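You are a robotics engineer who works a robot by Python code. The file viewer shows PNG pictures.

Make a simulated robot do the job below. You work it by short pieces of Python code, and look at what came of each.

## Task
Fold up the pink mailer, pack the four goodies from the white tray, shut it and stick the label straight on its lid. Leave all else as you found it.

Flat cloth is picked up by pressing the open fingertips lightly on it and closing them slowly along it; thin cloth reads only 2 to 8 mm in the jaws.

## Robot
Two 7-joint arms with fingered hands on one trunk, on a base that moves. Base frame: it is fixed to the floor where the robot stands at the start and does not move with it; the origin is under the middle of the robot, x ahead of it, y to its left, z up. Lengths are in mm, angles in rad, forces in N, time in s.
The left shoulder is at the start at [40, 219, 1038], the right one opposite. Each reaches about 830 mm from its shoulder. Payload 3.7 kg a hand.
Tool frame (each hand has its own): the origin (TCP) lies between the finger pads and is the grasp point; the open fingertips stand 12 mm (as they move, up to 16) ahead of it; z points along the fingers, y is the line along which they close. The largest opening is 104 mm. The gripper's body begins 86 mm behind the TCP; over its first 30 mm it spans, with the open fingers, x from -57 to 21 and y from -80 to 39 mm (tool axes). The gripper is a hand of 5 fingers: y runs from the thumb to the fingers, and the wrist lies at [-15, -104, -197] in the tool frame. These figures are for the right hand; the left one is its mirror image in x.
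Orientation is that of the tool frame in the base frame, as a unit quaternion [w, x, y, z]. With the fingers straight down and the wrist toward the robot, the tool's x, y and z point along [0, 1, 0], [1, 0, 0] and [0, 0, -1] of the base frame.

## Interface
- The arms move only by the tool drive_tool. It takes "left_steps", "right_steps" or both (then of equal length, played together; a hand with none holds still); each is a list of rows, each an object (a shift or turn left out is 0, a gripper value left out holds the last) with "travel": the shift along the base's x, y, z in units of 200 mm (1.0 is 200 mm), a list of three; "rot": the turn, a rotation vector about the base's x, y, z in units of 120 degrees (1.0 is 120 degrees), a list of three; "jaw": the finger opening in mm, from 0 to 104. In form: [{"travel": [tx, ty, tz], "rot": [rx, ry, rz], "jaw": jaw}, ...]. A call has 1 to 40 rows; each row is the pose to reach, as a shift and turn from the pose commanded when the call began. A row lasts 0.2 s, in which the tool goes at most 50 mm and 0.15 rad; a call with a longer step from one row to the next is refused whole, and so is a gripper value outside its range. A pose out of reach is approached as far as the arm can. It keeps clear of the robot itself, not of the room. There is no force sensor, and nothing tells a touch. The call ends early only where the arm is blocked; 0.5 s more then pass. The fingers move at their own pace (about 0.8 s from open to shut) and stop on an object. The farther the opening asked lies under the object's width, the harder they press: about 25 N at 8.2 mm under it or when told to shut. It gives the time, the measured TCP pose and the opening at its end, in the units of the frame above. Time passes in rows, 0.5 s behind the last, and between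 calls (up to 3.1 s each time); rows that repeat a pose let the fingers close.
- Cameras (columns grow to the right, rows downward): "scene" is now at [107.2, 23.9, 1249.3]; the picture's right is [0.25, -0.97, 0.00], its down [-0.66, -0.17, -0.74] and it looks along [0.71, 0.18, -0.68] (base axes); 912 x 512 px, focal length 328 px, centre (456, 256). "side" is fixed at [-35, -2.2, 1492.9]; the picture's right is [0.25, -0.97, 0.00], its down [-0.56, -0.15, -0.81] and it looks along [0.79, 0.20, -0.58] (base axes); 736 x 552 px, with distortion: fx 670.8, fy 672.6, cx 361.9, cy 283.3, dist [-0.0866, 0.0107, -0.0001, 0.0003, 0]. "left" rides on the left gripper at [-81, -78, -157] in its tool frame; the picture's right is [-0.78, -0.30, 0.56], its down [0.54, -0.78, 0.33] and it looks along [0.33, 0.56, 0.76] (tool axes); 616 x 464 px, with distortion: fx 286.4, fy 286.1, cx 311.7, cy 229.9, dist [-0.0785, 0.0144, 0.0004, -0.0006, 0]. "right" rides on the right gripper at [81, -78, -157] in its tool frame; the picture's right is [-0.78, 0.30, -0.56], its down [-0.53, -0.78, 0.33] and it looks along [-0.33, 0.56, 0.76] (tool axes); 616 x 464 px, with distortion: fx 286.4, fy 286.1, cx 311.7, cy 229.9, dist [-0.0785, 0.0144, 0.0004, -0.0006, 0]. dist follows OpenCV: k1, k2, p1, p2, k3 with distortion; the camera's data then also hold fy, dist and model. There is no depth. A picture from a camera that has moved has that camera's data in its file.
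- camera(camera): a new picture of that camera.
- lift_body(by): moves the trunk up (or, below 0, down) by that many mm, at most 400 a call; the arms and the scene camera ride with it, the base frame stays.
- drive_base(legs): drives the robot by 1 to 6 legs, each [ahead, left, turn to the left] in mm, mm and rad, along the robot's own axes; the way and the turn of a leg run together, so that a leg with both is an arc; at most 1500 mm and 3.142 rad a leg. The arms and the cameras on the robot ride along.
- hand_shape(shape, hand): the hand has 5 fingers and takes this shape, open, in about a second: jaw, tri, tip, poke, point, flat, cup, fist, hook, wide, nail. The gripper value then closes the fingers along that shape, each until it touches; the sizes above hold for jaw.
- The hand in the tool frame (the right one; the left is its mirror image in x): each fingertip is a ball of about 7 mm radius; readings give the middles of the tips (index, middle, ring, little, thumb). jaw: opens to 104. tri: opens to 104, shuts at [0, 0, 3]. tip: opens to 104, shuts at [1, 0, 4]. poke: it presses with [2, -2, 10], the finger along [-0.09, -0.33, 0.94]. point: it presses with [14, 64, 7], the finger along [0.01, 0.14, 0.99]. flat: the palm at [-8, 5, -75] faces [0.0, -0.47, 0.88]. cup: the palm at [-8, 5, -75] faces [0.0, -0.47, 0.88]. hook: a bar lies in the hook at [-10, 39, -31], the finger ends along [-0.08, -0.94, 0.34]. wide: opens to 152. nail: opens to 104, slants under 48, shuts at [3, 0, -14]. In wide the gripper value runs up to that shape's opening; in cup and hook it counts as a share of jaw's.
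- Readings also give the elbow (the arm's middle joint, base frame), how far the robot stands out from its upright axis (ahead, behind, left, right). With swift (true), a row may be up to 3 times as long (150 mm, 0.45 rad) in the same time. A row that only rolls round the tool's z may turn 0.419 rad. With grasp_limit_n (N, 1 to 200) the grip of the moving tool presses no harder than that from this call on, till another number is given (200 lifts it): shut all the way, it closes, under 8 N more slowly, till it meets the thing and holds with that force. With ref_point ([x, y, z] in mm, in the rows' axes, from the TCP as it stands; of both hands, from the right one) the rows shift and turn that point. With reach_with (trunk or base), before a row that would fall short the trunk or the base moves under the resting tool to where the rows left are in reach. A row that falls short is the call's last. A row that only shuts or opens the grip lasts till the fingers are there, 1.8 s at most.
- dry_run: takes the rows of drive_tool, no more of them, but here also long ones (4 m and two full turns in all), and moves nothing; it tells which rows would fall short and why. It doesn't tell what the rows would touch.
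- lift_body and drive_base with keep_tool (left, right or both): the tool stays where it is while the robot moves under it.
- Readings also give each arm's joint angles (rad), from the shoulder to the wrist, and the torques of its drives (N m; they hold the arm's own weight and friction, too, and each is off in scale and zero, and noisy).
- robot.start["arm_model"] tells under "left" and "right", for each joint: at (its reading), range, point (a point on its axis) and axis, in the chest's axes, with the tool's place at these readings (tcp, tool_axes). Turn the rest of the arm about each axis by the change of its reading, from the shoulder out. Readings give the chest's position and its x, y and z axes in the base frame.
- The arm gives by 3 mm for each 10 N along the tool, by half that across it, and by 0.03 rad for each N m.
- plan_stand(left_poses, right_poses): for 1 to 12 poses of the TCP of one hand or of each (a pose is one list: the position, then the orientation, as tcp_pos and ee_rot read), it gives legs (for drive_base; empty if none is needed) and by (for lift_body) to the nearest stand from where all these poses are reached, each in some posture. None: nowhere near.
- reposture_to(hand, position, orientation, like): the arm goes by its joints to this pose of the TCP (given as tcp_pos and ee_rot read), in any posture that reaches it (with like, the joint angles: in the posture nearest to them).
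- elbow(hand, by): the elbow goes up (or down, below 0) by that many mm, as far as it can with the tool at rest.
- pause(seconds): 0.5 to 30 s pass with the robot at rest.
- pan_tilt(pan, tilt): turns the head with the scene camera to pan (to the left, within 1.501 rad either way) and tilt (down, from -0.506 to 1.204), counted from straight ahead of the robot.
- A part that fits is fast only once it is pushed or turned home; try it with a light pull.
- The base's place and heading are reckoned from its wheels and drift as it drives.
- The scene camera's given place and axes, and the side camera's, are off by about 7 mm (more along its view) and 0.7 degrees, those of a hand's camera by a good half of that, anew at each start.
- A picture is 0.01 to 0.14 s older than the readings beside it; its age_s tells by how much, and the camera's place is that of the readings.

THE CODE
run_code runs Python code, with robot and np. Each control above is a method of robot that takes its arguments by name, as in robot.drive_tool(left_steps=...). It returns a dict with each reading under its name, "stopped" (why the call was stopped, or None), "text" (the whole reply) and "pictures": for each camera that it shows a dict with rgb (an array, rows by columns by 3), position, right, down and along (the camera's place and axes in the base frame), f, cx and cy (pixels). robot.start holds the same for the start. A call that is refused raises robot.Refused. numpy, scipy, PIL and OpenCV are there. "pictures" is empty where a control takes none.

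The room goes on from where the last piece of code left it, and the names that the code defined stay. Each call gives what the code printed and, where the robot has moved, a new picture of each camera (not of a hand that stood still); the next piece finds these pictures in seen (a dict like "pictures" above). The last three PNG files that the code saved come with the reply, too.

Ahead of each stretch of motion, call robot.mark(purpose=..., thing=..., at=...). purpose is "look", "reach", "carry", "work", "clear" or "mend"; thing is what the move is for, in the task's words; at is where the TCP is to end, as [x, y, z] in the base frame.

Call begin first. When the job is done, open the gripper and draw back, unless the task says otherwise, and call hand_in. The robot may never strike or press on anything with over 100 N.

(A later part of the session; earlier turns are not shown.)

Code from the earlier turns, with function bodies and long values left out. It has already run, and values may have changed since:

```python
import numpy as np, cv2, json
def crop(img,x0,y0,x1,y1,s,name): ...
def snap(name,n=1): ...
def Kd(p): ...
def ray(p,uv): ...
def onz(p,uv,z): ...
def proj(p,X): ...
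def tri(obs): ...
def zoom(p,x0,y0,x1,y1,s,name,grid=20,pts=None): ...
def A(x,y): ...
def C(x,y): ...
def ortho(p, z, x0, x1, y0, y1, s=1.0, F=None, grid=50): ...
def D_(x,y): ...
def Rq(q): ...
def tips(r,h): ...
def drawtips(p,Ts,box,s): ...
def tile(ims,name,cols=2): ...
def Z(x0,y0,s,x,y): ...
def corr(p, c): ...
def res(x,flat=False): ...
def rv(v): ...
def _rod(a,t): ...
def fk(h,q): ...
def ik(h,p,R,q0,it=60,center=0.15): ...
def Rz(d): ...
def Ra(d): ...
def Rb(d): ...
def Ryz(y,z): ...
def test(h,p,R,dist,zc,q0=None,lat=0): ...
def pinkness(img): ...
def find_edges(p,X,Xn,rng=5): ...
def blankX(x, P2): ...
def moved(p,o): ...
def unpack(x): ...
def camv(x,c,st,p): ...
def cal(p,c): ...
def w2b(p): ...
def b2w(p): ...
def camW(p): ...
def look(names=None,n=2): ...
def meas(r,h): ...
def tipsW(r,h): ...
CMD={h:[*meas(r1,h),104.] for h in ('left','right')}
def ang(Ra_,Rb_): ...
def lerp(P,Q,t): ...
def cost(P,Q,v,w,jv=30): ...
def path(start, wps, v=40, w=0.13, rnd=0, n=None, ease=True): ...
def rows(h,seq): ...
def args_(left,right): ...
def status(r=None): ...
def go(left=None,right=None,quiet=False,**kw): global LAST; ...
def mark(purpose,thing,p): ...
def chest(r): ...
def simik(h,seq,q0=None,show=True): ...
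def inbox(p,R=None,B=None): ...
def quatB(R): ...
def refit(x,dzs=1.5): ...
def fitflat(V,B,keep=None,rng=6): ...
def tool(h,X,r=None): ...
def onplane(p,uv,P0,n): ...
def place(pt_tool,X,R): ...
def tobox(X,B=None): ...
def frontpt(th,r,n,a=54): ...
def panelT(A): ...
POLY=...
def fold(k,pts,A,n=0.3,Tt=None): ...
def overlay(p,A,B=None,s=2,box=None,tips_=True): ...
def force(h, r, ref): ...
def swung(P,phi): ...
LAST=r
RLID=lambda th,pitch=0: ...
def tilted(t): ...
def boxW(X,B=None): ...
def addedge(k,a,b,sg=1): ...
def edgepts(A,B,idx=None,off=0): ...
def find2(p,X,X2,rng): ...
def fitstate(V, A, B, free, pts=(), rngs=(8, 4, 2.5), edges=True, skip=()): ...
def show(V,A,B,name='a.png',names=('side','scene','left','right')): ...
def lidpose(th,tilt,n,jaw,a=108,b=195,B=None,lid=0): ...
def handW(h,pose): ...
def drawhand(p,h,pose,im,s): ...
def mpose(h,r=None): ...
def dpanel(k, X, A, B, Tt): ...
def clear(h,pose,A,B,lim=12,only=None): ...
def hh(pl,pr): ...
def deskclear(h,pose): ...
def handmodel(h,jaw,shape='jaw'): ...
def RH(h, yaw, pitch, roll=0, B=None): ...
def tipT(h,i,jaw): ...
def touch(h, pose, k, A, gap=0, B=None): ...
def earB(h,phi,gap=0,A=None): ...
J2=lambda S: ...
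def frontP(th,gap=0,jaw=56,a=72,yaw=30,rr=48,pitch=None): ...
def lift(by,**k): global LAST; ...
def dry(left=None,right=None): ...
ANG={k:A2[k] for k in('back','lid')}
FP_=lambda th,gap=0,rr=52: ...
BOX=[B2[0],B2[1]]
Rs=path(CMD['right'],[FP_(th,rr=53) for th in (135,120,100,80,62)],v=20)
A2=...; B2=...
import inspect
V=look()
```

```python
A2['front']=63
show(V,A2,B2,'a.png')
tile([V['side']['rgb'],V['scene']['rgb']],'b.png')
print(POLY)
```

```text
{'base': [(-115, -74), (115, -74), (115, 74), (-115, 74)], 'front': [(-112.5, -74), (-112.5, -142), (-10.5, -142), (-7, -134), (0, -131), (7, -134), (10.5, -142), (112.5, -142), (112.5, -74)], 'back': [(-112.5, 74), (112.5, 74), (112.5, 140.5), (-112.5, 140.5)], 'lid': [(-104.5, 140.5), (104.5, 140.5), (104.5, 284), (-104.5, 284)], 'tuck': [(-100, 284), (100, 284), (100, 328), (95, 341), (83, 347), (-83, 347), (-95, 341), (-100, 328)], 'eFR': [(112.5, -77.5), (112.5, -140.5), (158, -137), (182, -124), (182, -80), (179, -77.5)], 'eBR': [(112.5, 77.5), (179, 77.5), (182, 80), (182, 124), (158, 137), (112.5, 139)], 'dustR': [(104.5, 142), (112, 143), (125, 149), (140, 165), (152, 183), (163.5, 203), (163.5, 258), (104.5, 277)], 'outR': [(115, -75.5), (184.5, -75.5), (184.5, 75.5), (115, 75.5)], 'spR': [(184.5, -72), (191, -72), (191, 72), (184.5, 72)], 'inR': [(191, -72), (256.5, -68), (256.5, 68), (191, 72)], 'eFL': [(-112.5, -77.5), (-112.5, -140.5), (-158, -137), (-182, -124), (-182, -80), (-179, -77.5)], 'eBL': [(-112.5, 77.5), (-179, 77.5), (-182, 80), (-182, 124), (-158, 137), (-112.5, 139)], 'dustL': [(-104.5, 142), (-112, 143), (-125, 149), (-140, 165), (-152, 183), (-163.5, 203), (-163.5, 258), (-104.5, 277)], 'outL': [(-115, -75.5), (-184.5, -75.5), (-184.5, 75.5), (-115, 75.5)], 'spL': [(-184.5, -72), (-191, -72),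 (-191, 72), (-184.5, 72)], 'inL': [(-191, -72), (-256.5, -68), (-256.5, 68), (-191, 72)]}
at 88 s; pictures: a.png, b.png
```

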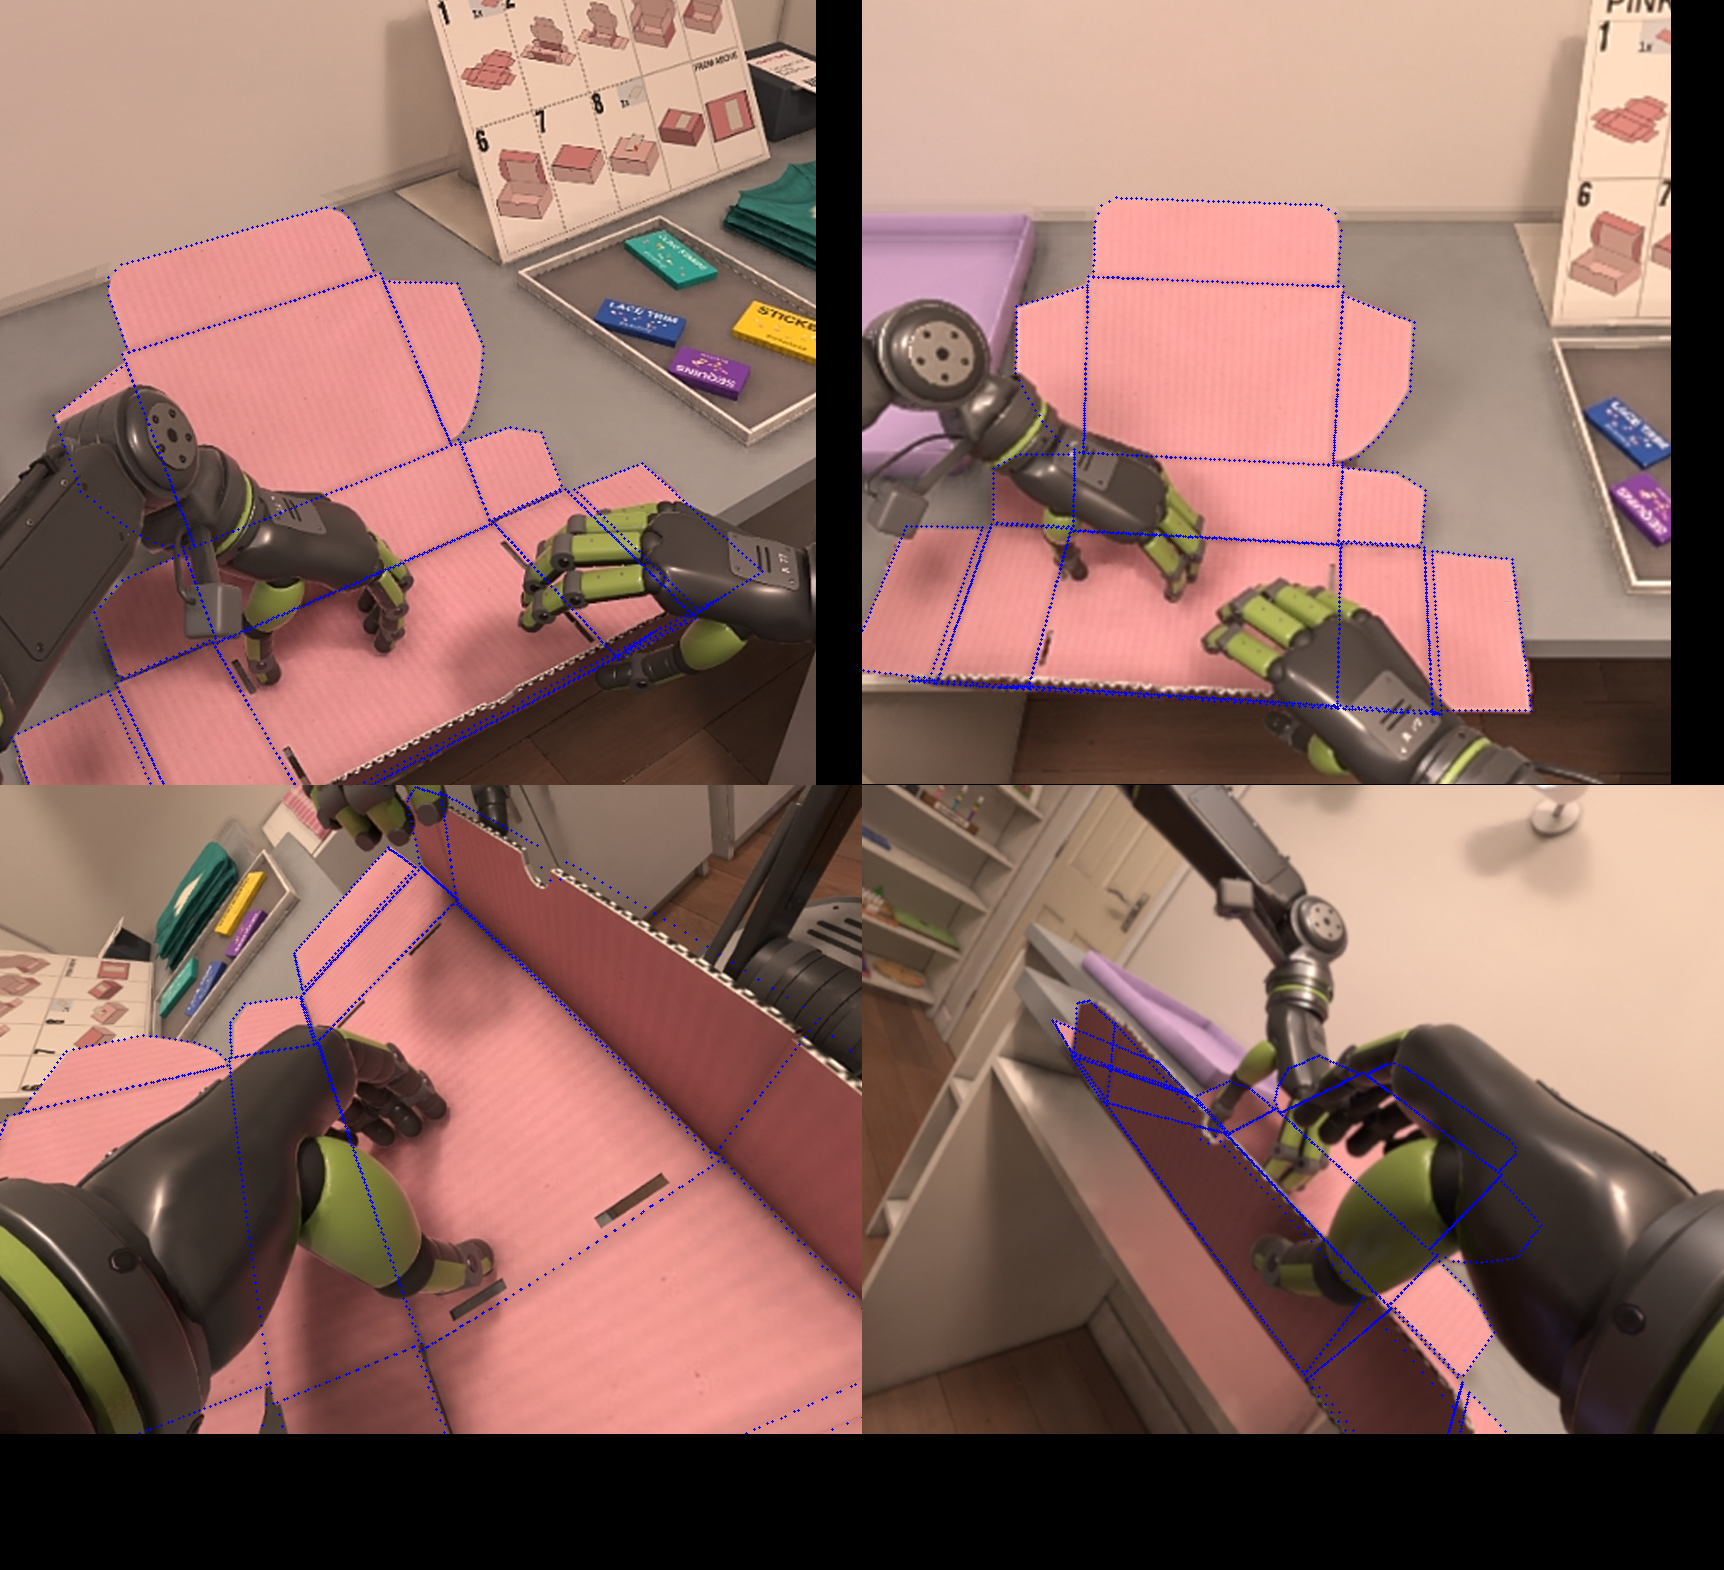

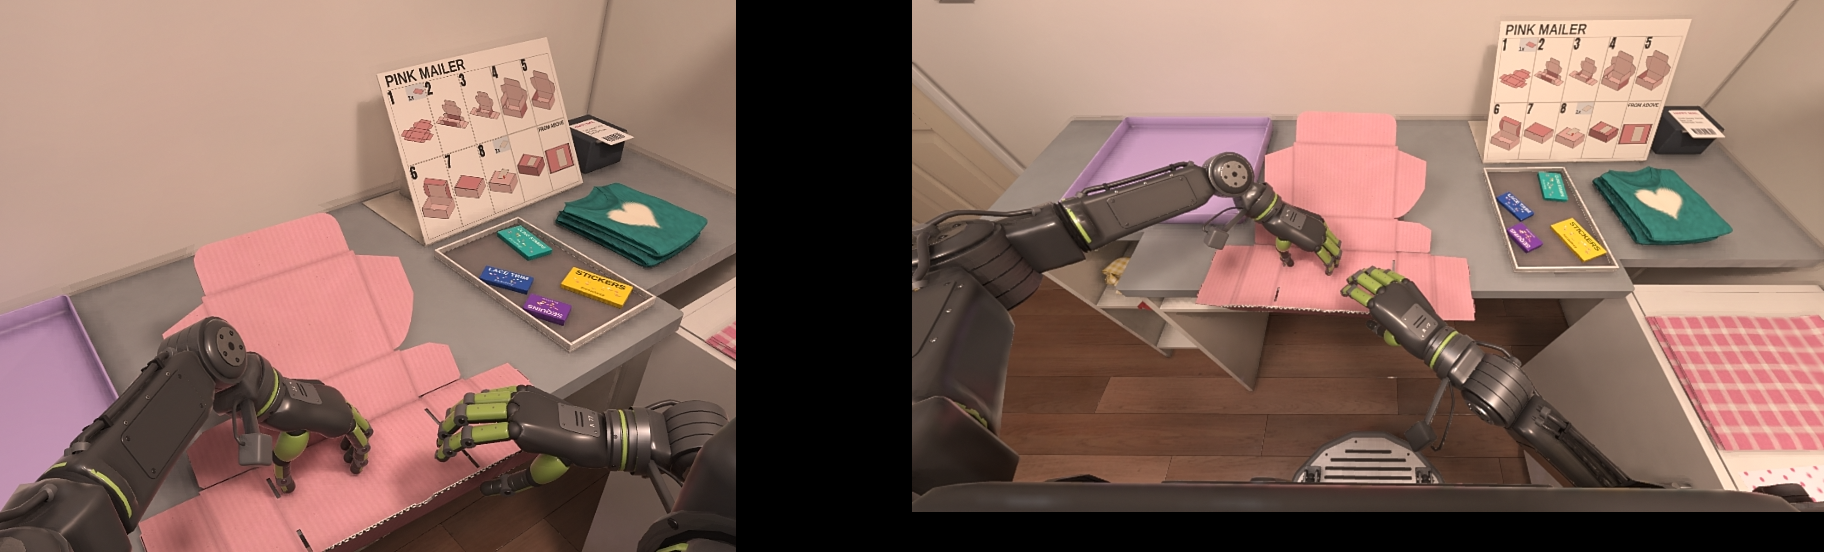

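```python
zoom(V['left'],330,10,430,90,8,'a.png',grid=10)
zoom(V['side'],380,440,520,540,7,'b.png',grid=10)
pts=[('left','front',(10.5,-142),(372,47)),('left','front',(-10.5,-142),(393,61)),('side','front',(-10.5,-142),(415,503)),('side','front',(10.5,-142),(433,494))]
A3,B3=fitstate(V,A2,B2,['front'],pts=pts,edges=False)
for th in (60,65,70,75,80):
    A={**A2,'front':th}
    print(th,[proj(V[c],boxW(fold('front',xy,A,n=-.5),B2))[0].round(0) for c,_,xy,_ in pts], clear('right',mpose('right') if False else CMD['right'],A,B2,lim=30,only=['front','eFR']))
```

```text
fit {'front': 70.2} {} pts [-0.4  0.5 -1.  -1.   0.6  0.9 -0.   0.9]
60 [array([390.,  40.]), array([411.,  52.]), array([421., 515.]), array([439., 506.])] {'front': (-1.7, (0, -35, 3)), 'eFR': (15.1, (-1, -48, -34))}
65 [array([381.,  43.]), array([402.,  55.]), array([419., 509.]), array([436., 500.])] {'front': (3.0, (0, -35, 3)), 'eFR': (19.5, (-1, -48, -34))}
70 [array([372.,  47.]), array([392.,  60.]), array([416., 504.]), array([433., 495.])] {'front': (7.5, (0, -35, 3)), 'eFR': (24.4, (-1, -48, -34))}
75 [array([363.,  52.]), array([383.,  65.]), array([413., 499.]), array([430., 490.])] {'front': (12.0, (0, -35, 3)), 'eFR': (29.6, (0, -47, -28))}
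80 [array([354.,  58.]), array([373.,  71.]), array([409., 494.]), array([427., 485.])] {'front': (16.2, (0, -35, 3))}
at 88 s; pictures: a.png, b.png
```

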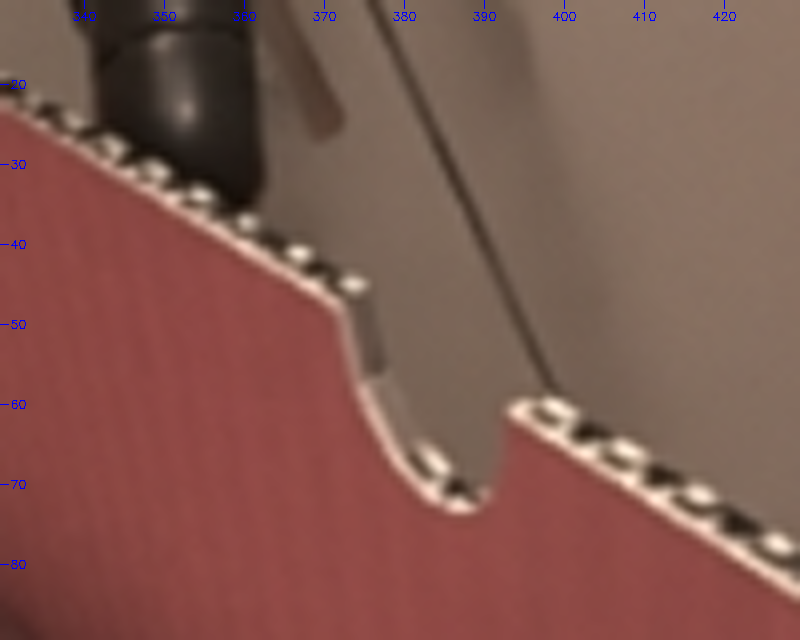

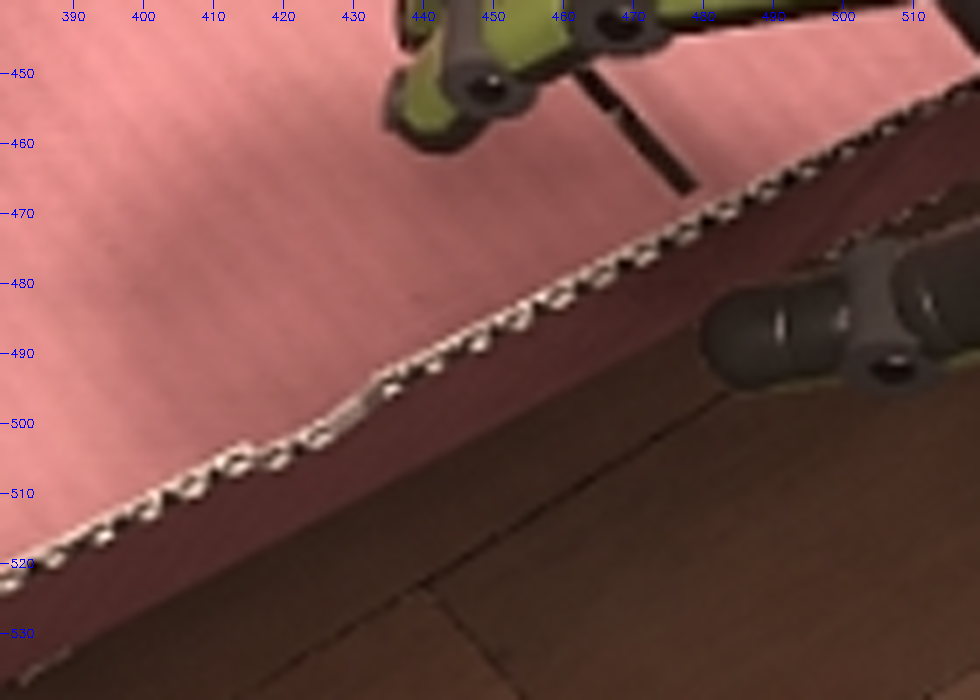

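```python
A2=A3; BOX=B2; ANG=A2
BT=[np.array([-35.,50.,0]),-4.0,0.]
def pressL(a,b,yaw,pitch,roll,jaw,B,depth=0,h='left'):
    R=RH(h,yaw,pitch,roll,B=B); T=np.array([R@tipT(h,i,jaw) for i in range(5)])
    p=inbox((a,b,0),B=B); p[2]=7.6-T[:,2].min()-depth
    return (p,R,jaw),(T[:,2]-T[:,2].min()).round(1)
for yaw,pitch,roll,jaw in [(90,0,0,64),(90,0,10,64),(90,0,20,64),(60,0,10,40),(45,0,10,30),(45,0,20,30),(45,10,10,20),(70,0,15,50),(30,8,10,20)]:
    for b in range(10,-60,-2):
        P,dz=pressL(-45,b,yaw,pitch,roll,jaw,BT)
        c=clear('left',P,{'back':135,'lid':-38,'front':70},BT,lim=6,only=['back','lid','dustL','tuck','eBL'])
        if not c: break
    C,Rr,Ct=handW('left',P); Cb=tobox(C,BT)
    print((yaw,pitch,roll,jaw),'b',b,'Wb',P[0][1].round(0),dz,clear('left',P,{'front':70},BT,lim=30,only=['front','eFL']),'amax',(Cb[:,0]+Rr).max().round(0))
```

```text
(90, 0, 0, 64) b -46 Wb 7.0 [ 0.  0.  4. 16.  1.] {'front': (15.7, (-6, 39, 4))} amax 22.0
(90, 0, 10, 64) b -32 Wb 21.0 [ 0.   3.   9.7 24.3  2. ] {'front': (29.8, (-6, 41, -1))} amax 22.0
(90, 0, 20, 64) b -24 Wb 29.0 [ 0.   5.8 15.  31.8  3. ] {} amax 22.0
(60, 0, 10, 40) b -40 Wb 13.0 [ 0.   3.   9.7 24.3  2. ] {'front': (11.0, (0, -39, -17)), 'eFL': (27.0, (2, -48, -51))} amax 10.0
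(45, 0, 10, 30) b -40 Wb 13.0 [ 0.   3.   9.7 24.3  2. ] {'front': (5.7, (0, -36, -17))} amax 4.0
(45, 0, 20, 30) b -34 Wb 19.0 [ 0.   5.8 15.  31.8  3. ] {'front': (5.6, (2, -47, -51))} amax 16.0
(45, 10, 10, 20) b -32 Wb 21.0 [ 3.9  6.8 13.4 28.2  0. ] {'front': (6.9, (2, -45, -51)), 'eFL': (27.9, (2, -45, -51))} amax -2.0
(70, 0, 15, 50) b -34 Wb 19.0 [ 0.   4.4 12.4 28.1  2.5] {'front': (20.2, (0, -42, -17)), 'eFL': (29.8, (2, -50, -51))} amax 15.0
(30, 8, 10, 20) b -32 Wb 21.0 [ 2.7  5.6 12.3 27.   0. ] {'front': (1.9, (2, -45, -51))} amax 23.0
at 88 s; pictures: none, as the robot has not moved
```

```python
def frontgrip(a,bf,jaw,B,A,pitch=8,roll=-10,h='right'):
    return (boxW(fold('front',(a,-bf),A,n=-1.1),B)[0],RH(h,0,pitch,roll,B=B),jaw)
G0=frontgrip(50,122,40,B2,A2); 
seq=path(CMD['right'],[G0],v=30,w=.13)
for s in seq: print(clear('right',s,A2,B2,lim=10), round(hh(CMD['left'],s)))
o=simik('right',seq)
G1=frontgrip(50,122,0,BT,A2)
PL,dz=pressL(-52,-28,90,1.5,15,64,BT); print(dz,PL[0])
print(hh(PL,G1), clear('left',PL,{'back':135,'lid':-38,'front':70},BT,lim=15))
o=simik('right',seq+[G1]); o=simik('left',[PL])
dry(right=seq+path(G0,[G1]))
```

```text
{'front': (9.6, (0, -35, 3))} 81
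{} 79
{} 76
{} 75
{} 72
{} 71
{} 68
{} 67
{} 66
right max err 0.0 0.000 min margin 0.10 at row 3 [-0.27  0.14 -0.65  2.41 -0.19 -0.94  0.27] end [-0.09 -0.14 -0.78  2.3  -0.57 -1.58  0.59]
[ 0.   4.4 12.4 28.2  0.5] [-88.82651188  25.69554323  11.99386045]
38.67178908020274 {'base': (0.1, (-6, 39, 4)), 'back': (9.8, (44, 35, -23)), 'lid': (9.1, (46, 24, -47))}
right max err 0.0 0.000 min margin 0.10 at row 3 [-0.27  0.14 -0.65  2.41 -0.19 -0.94  0.27] end [-0.02 -0.08 -0.67  2.3  -0.44 -1.59  0.57]
left max err 0.0 0.000 min margin 0.65 at row 0 [ 1.19  0.82 -1.55  1.86  1.5  -0.72 -0.79] end [ 1.19  0.82 -1.55  1.86  1.5  -0.72 -0.79]
11 rows: every row is in reach
at 88 s; pictures: scene, side
```

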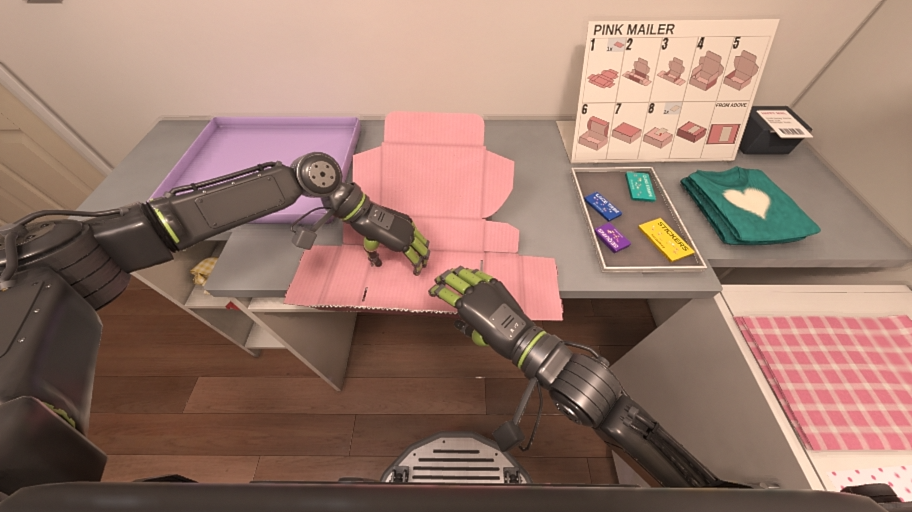

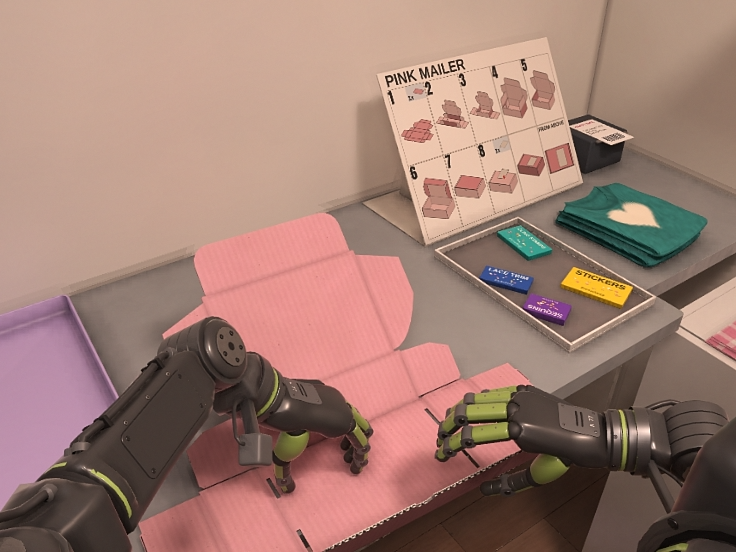

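```python
mark('reach','front wall of the pink mailer',G0[0])
r=go(right=seq+[(G0[0],G0[1],0)],grasp_limit_n=12)
V=look(); show(V,A2,B2,'a.png')
```

```text
left p [-120.1   46.6   12.2] err [0.4 0.8 9.7] rot err [ 0.2 -0.5  0.1] gap 59.3 q [ 1.24  0.71 -1.5   1.52  1.9  -1.06 -1.13]
   tips [[-5.9, 37.4, 4.1], [11.6, 37.7, 2.8], [26.7, 39.9, 0.4], [43.0, 41.4, -12.3], [-1.1, -33.7, 3.4]] tq [7.31, 1.89, 0.25, -0.81, -1.22, -0.81, -0.1]
right p [-19.3 -70.2  45.4] err [2.3 1.7 0.9] rot err [ 0.3 -0.1  0.1] gap 1.6 q [-0.05 -0.1  -0.81  2.31 -0.55 -1.62  0.63]
   tips [[5.1, 2.7, 3.8], [-10.2, 3.9, 3.2], [-27.7, 4.2, -0.2], [-41.1, 1.7, -12.5], [-0.1, -10.6, 1.5]] tq [5.56, -5.41, -0.97, 4.31, -0.68, 0.99, 0.1]
t 93.0 stopped None chest [211.6, -249.4, 1206.9]
at 93 s; pictures: scene, right, left, side, a.png
```

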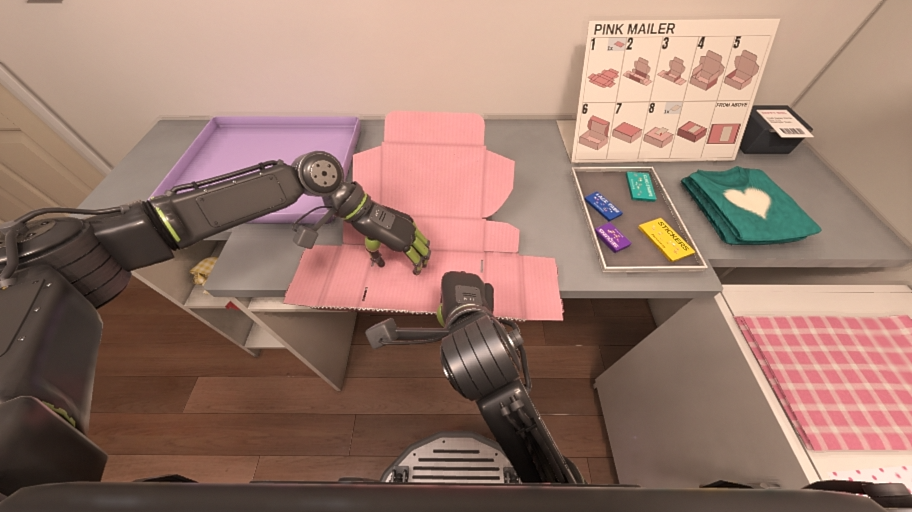

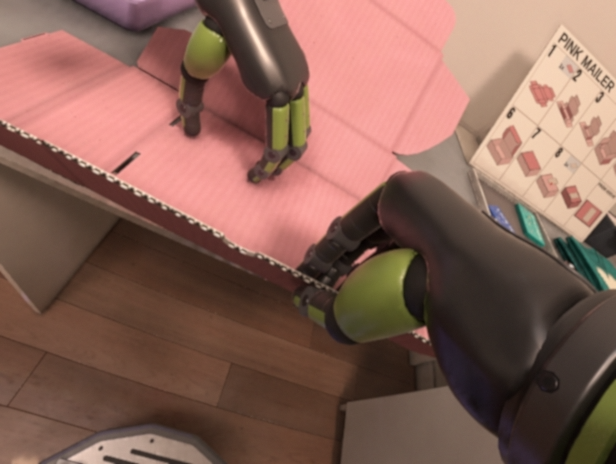

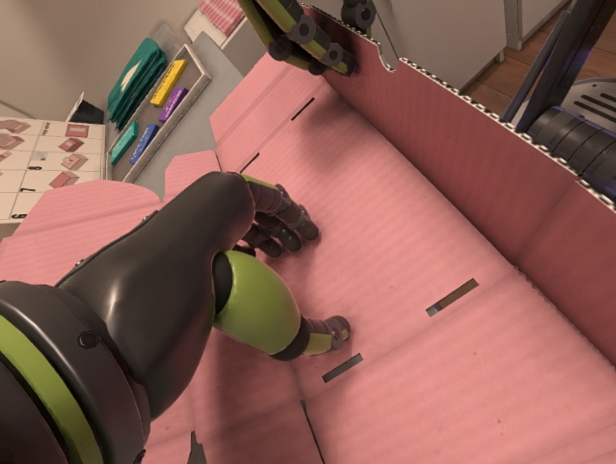

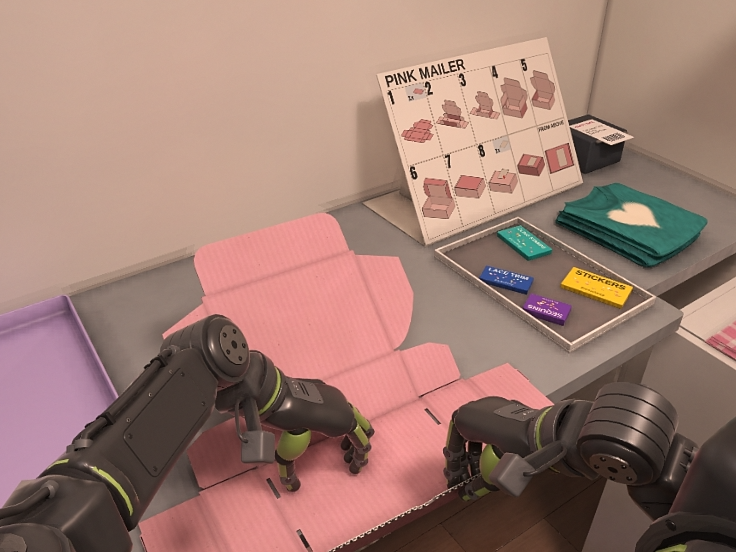

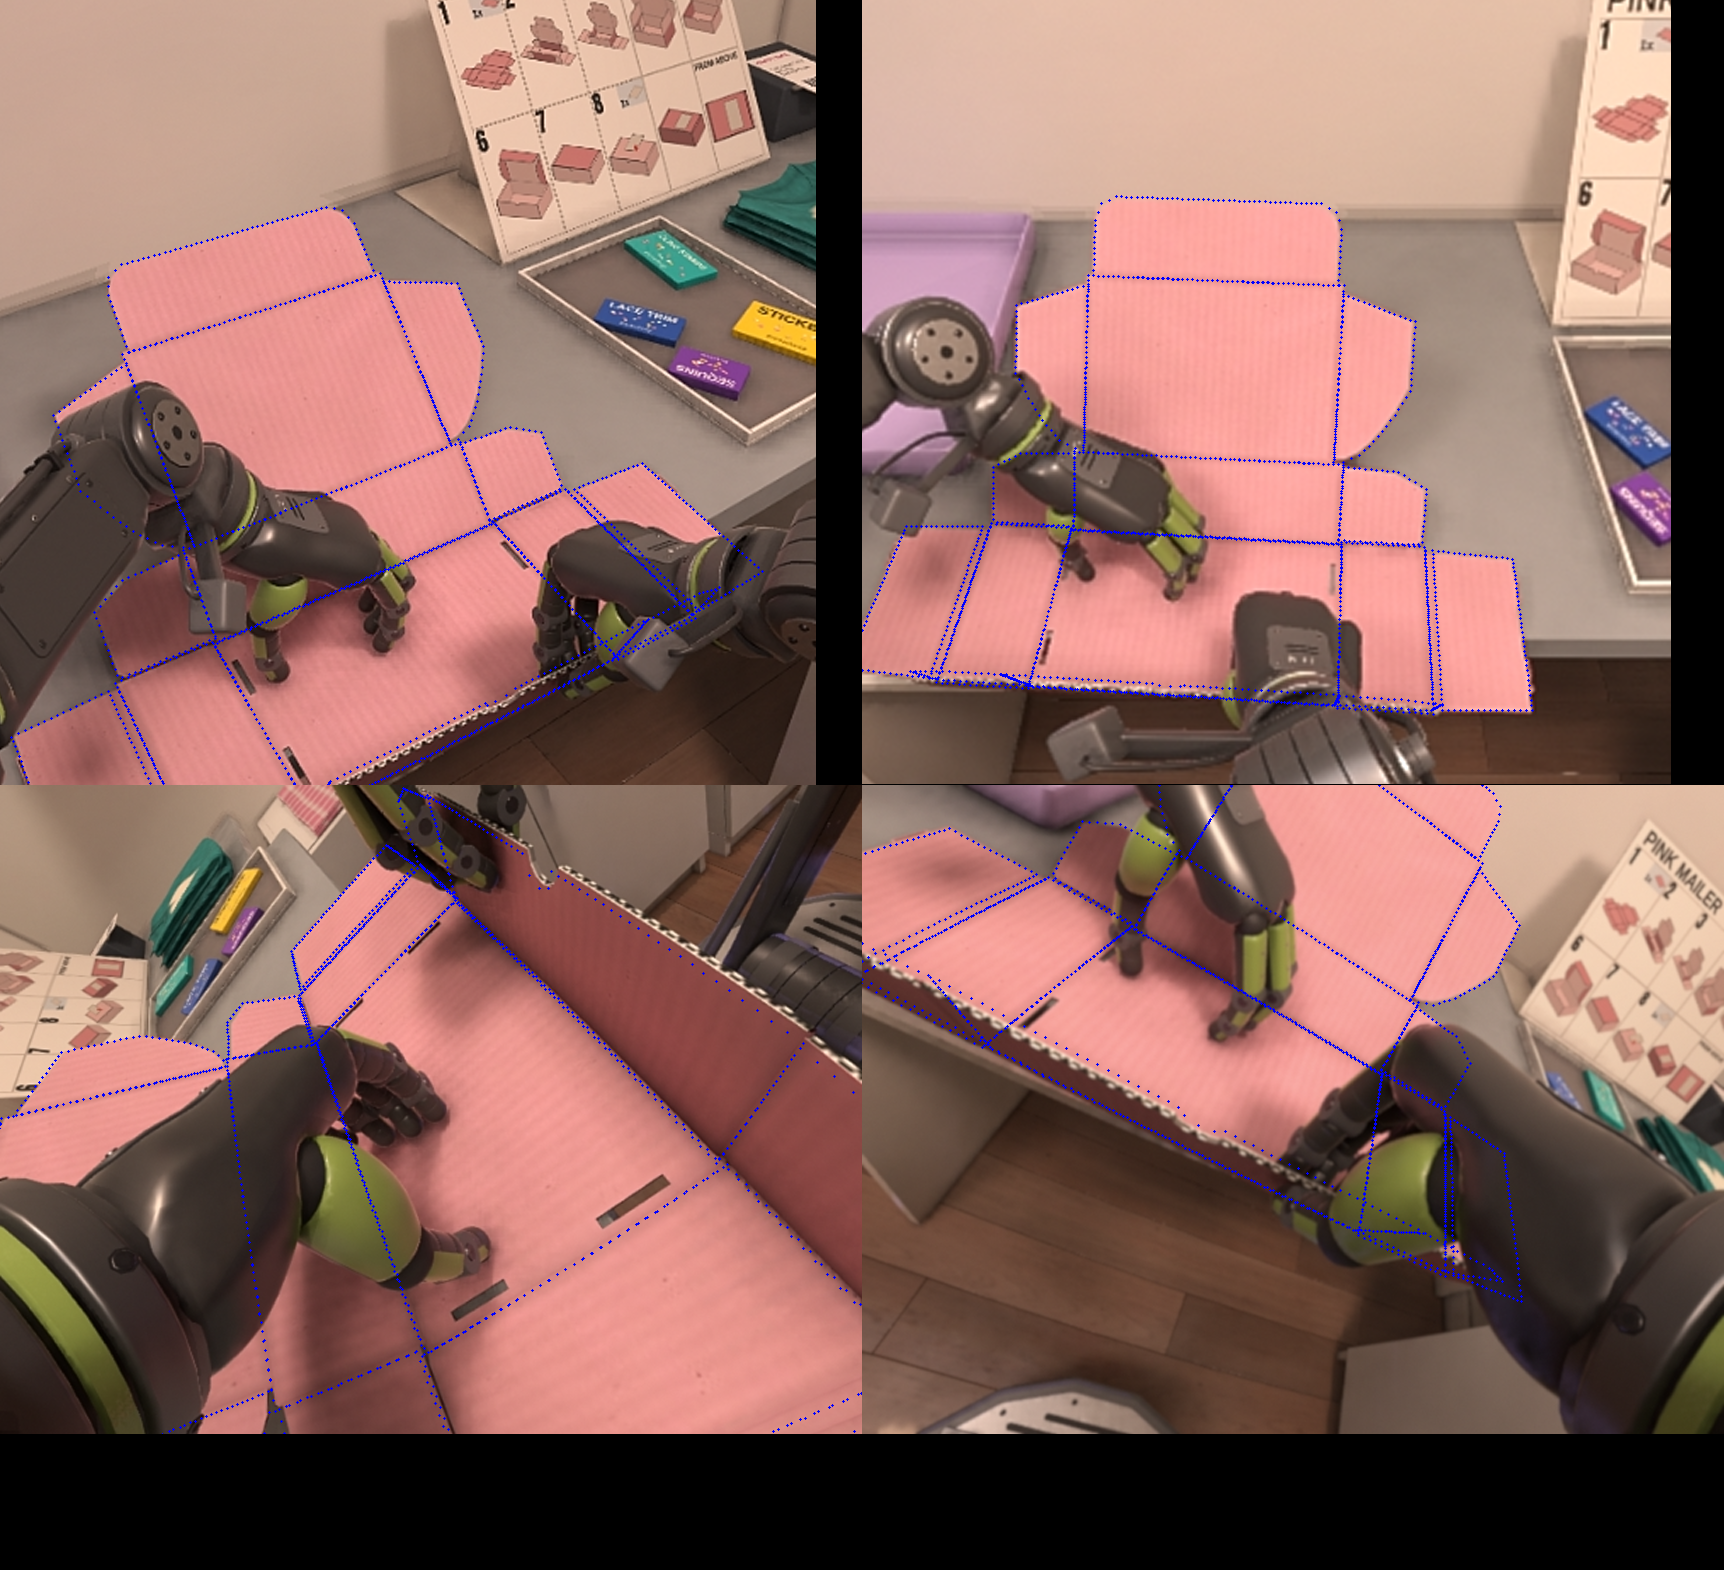

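```python
Lup=(CMD['left'][0]+[0,0,24],CMD['left'][1],64)
PLh=(PL[0]+[0,0,12],PL[1],64); PLp=(PL[0]+[0,0,-8.5],PL[1],64)
Ls=[lerp(CMD['left'],Lup,.5),Lup]+path(Lup,[PLh],n=4)+[lerp(PLh,PL,.7),lerp(PL,PLp,.4),PLp]
Rs=[tuple(CMD['right'])]*2+path(CMD['right'],[G1],n=4)+[G1]*3
print([round(hh(a,b)) for a,b in zip(Ls,Rs)])
mark('carry','pink mailer further onto the desk',G1[0])
r=go(left=Ls,right=Rs)
V=look(); A3,B3=fitstate(V,A2,BT,['x','y','yaw','back','lid'],skip=('front','eFR','eFL')); show(V,A3,B3,'a.png')
```

```text
[75, 72, 66, 53, 42, 37, 38, 39, 41]
left p [-90.   23.5  13. ] err [-1.2 -2.2  9.5] rot err [0.3 0.3 0.3] gap 64.6 q [ 1.19  0.83 -1.56  1.88  1.47 -0.72 -0.76]
   tips [[-5.9, 37.4, 4.1], [11.2, 39.5, 3.8], [26.7, 39.9, 0.4], [43.0, 41.4, -12.3], [0.0, -40.5, 2.4]] tq [6.75, 1.31, 1.08, -1.17, -0.51, -0.32, -0.22]
right p [  9.6 -43.6  46.5] err [0.8 0.8 2. ] rot err [0.3 0.1 0.1] gap 0.2 q [ 0.07  0.02 -0.73  2.32 -0.37 -1.65  0.7 ]
   tips [[5.4, 4.1, 4.2], [-11.0, 4.1, 4.1], [-25.9, 3.2, 0.5], [-43.3, 0.5, -11.9], [0.0, -9.7, 2.4]] tq [6.85, -4.49, -0.58, 4.76, -0.44, 1.15, 0.16]
t 95.3 stopped None chest [210.5, -248.9, 1209.2]
fit {'x': -33.5, 'y': 49.9, 'yaw': -5.8, 'back': 45.3, 'lid': -6.3} {'inR': 49, 'eBR': 47, 'dustR': 98, 'tuck': 103, 'dustL': 54, 'inL': 23, 'eBL': 15} pts
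at 95 s; pictures: scene, right, left, side, a.png
```

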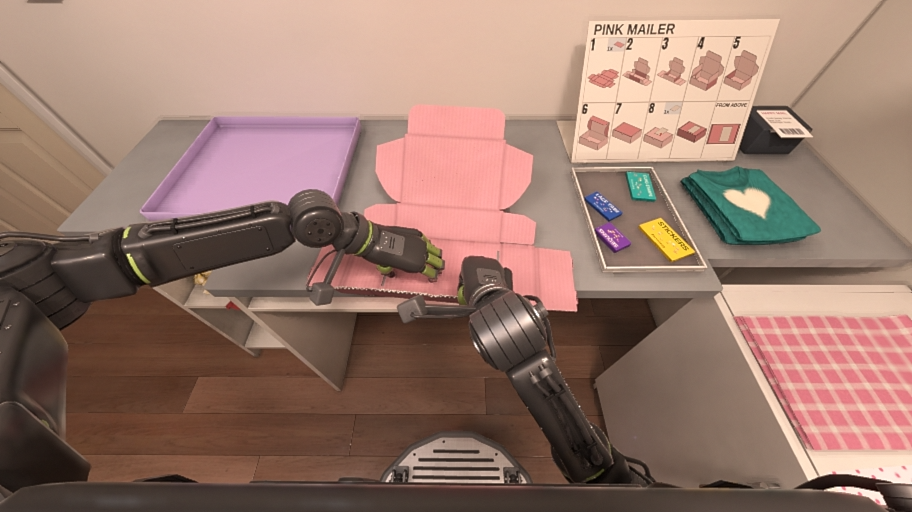

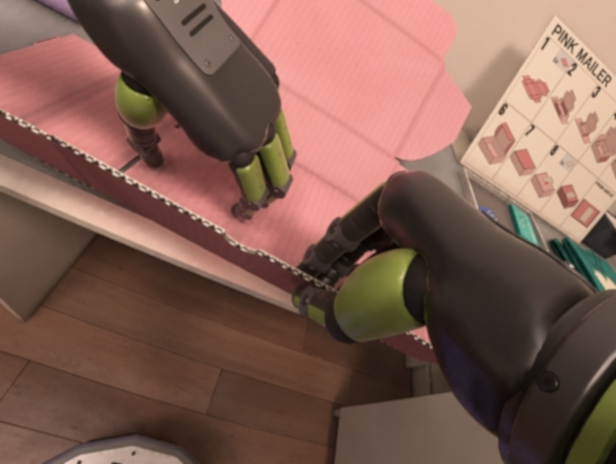

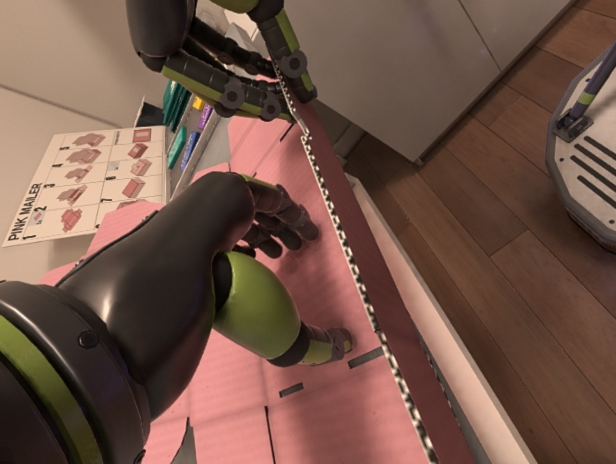

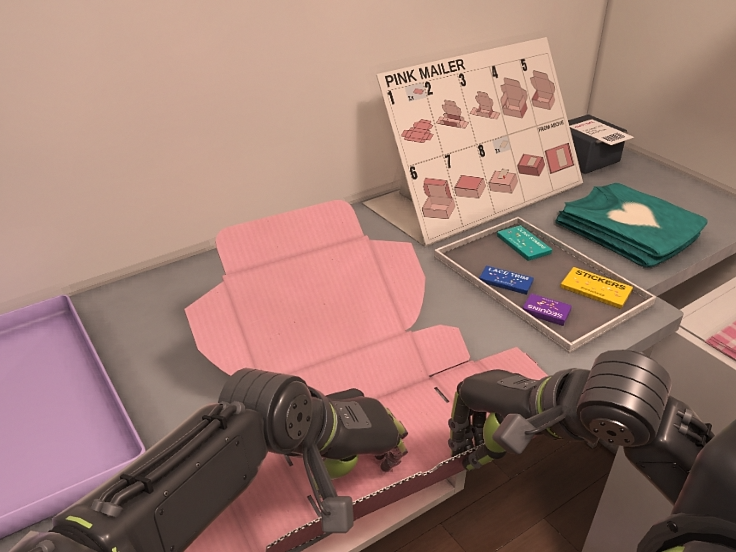

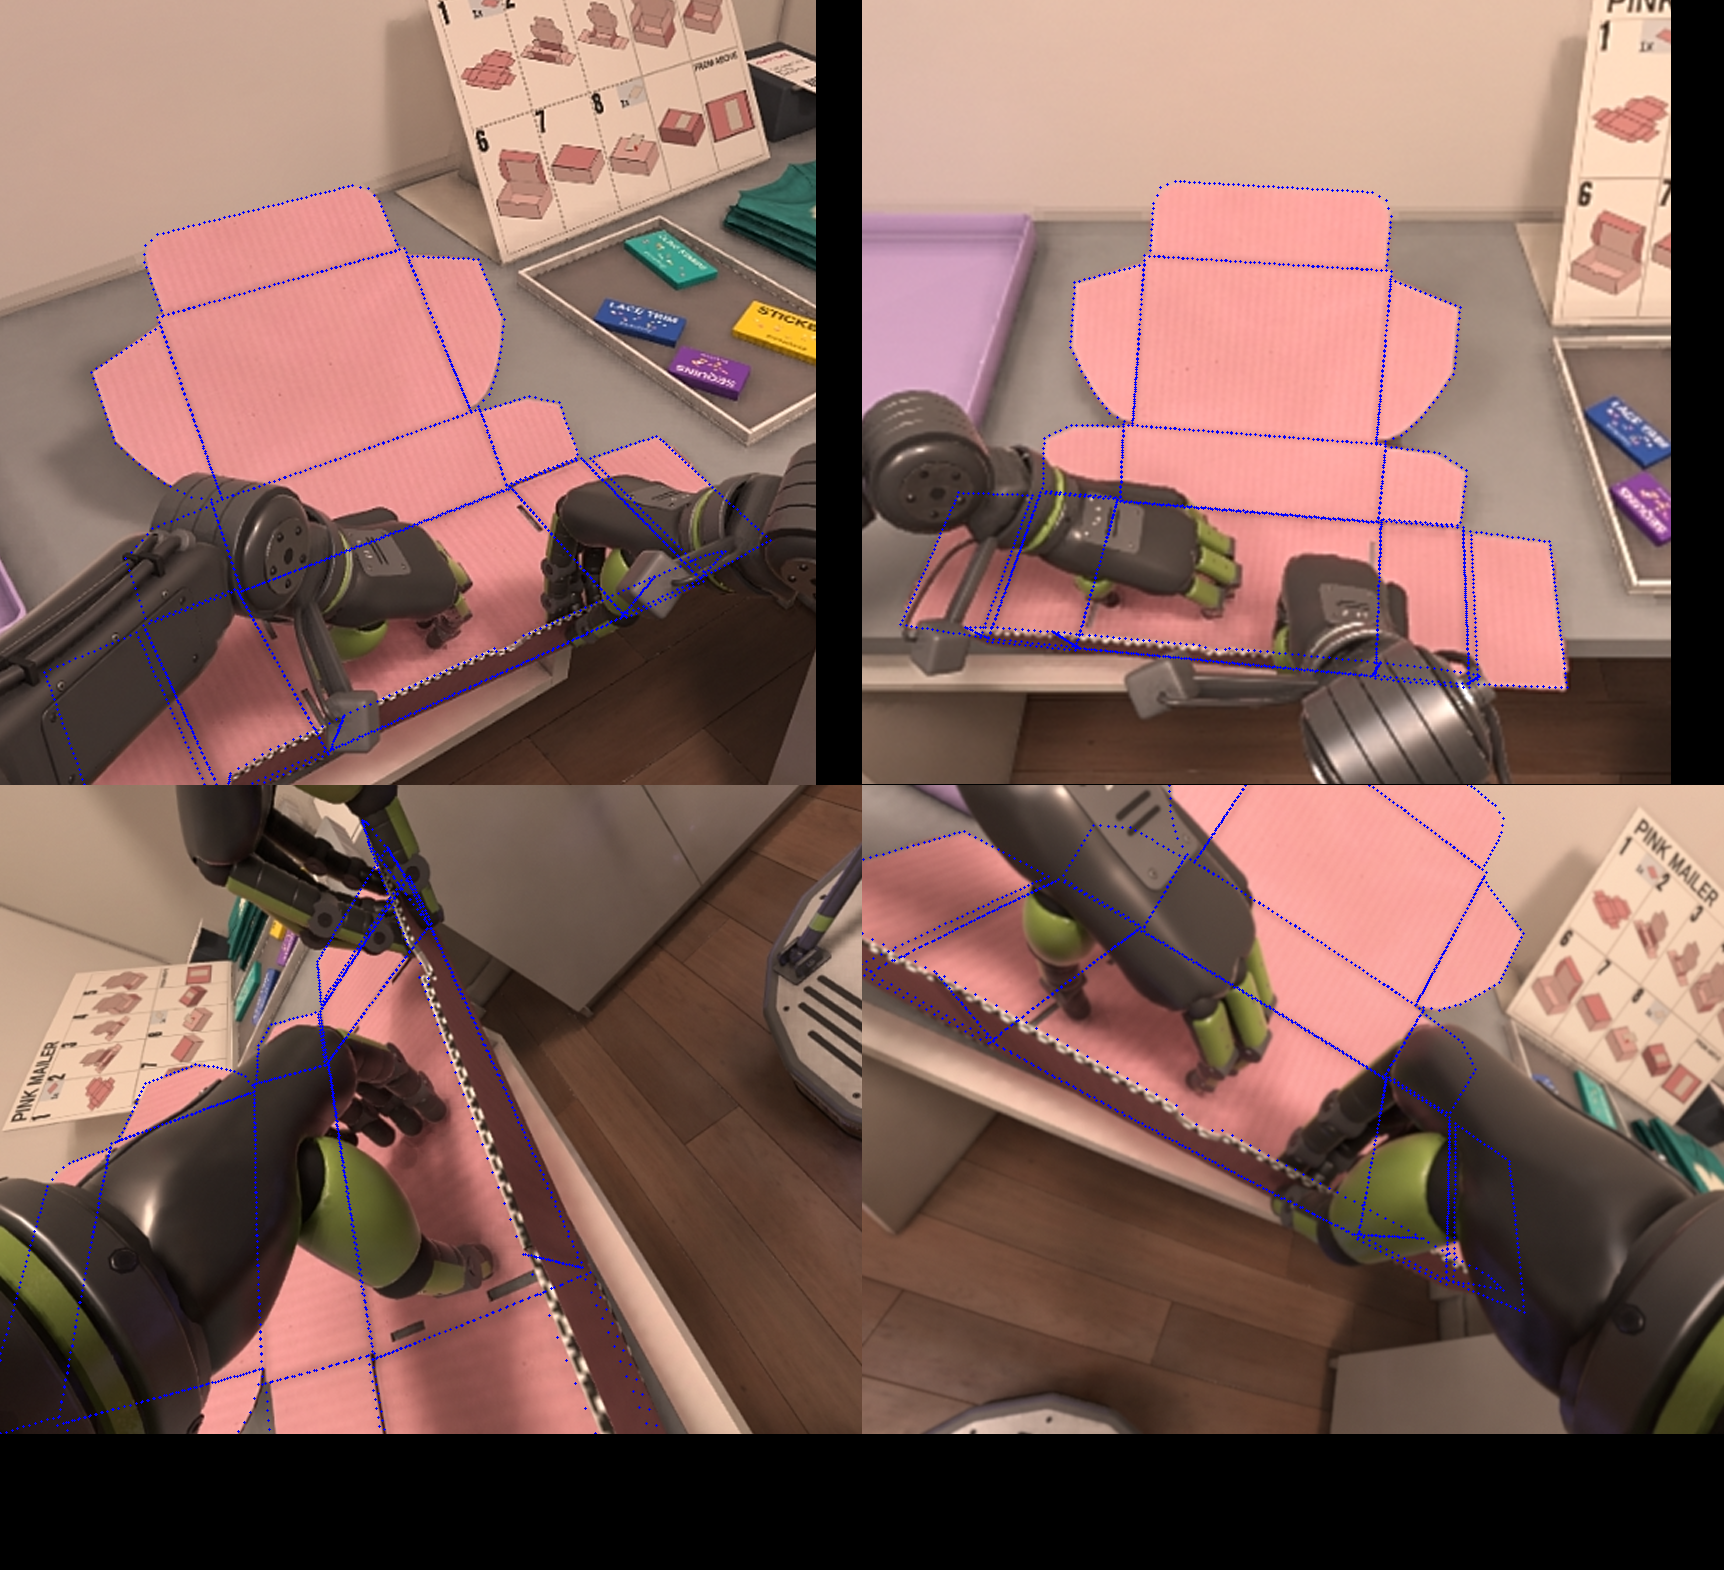

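```python
BOX=B3; ANG={**A3,'front':70}
def LP(th,lid,jaw,a=97,b=188,n=-1.1,rot=0): 
    p,R,j=lidpose(th,0,n,jaw,a=a,b=b,B=BOX,lid=lid); return (p,Rz(BOX[1])@RLID(th+lid+rot,5),j)
c=CMD['right']
w1=(c[0]+[0,0,6],c[1],30); w2=(c[0]+[8,0,48],c[1],36)
P0=LP(45.3,-6.3,40,a=200); P1=LP(45.3,-6.3,30)
mid=lerp(w2,P0,.55); mid=(mid[0]+[25,0,45],mid[1],40)
seq=[w1]+path(w1,[w2,mid,P0,(*P1,30)],rnd=1,w=.14)
for s in seq: print(tobox(s[0]).round(0),clear('right',s,ANG,BOX,lim=10), round(hh(CMD['left'],s)),deskclear('right',s)[0])
o=simik('right',seq)
fs=[LP(th,np.interp(th,[45,80,134],[-6,-8,-38]),0) for th in np.linspace(45,134,16)]
o=simik('right',fs,q0=o[-1][3])
print([round(hh(CMD['left'],s)) for s in fs]); print(clear('right',fs[-1],{**ANG,'back':134,'lid':-38},BOX,lim=15)); print(clear('left',mpose('left'),{**ANG,'back':134,'lid':-38},BOX,lim=15))
dry(right=seq+fs)
```

```text
[ 52. -90.  51.] {} 38 47.2
[ 55. -89.  69.] {'front': (5.1, (0, -23, 3))} 47 64.8
[ 68. -76.  90.] {} 60 80.6
[ 84. -55. 101.] {} 77 87.3
[ 99. -35. 107.] {} 94 88.6
[114. -15. 112.] {} 109 89.5
[129.   6. 117.] {} 124 90.5
[143.  26. 119.] {} 139 86.7
[154.  46. 118.] {} 153 80.2
[165.  65. 116.] {} 170 74.3
[175.  85. 112.] {} 185 65.8
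[182. 105. 102.] {} 198 53.2
[189. 124.  93.] {} 212 41.5
[184. 144.  84.] {} 219 29.3
[169. 159.  77.] {} 217 20.3
[140. 159.  77.] {} 196 20.3
[112. 159.  77.] {'eBR': (5.1, (-47, 14, -71))} 177 21.0
[ 97. 159.  77.] {'eBR': (-0.8, (-47, 11, -75)), 'dustR': (8.6, (8, 20, -84))} 166 21.0
right max err 0.0 0.000 min margin 0.13 at row 2 [ 0.16 -0.04 -0.6   2.38 -0.26 -1.81  0.64] end [ 0.55  0.25 -0.19  1.35  1.08 -1.15  1.44]
right max err 0.0 0.000 min margin 0.66 at row 0 [ 0.56  0.26 -0.21  1.35  1.1  -1.14  1.44] end [-0.03  0.28 -0.16  1.81  1.72 -0.52  0.11]
[159, 156, 153, 150, 146, 142, 138, 133, 129, 124, 119, 114, 109, 104, 100, 94]
{'back': (1.1, (-43, 9, -12)), 'lid': (-2.2, (0, -7, 3)), 'eBR': (-4.6, (-47, 12, -70)), 'dustR': (-0.1, (-43, 9, -12))}
{'base': (0.8, (-6, 39, 4)), 'back': (13.3, (43, 38, -17)), 'lid': (13.3, (44, 35, -23))}
34 rows: every row is in reach
at 95 s; pictures: scene, side
```

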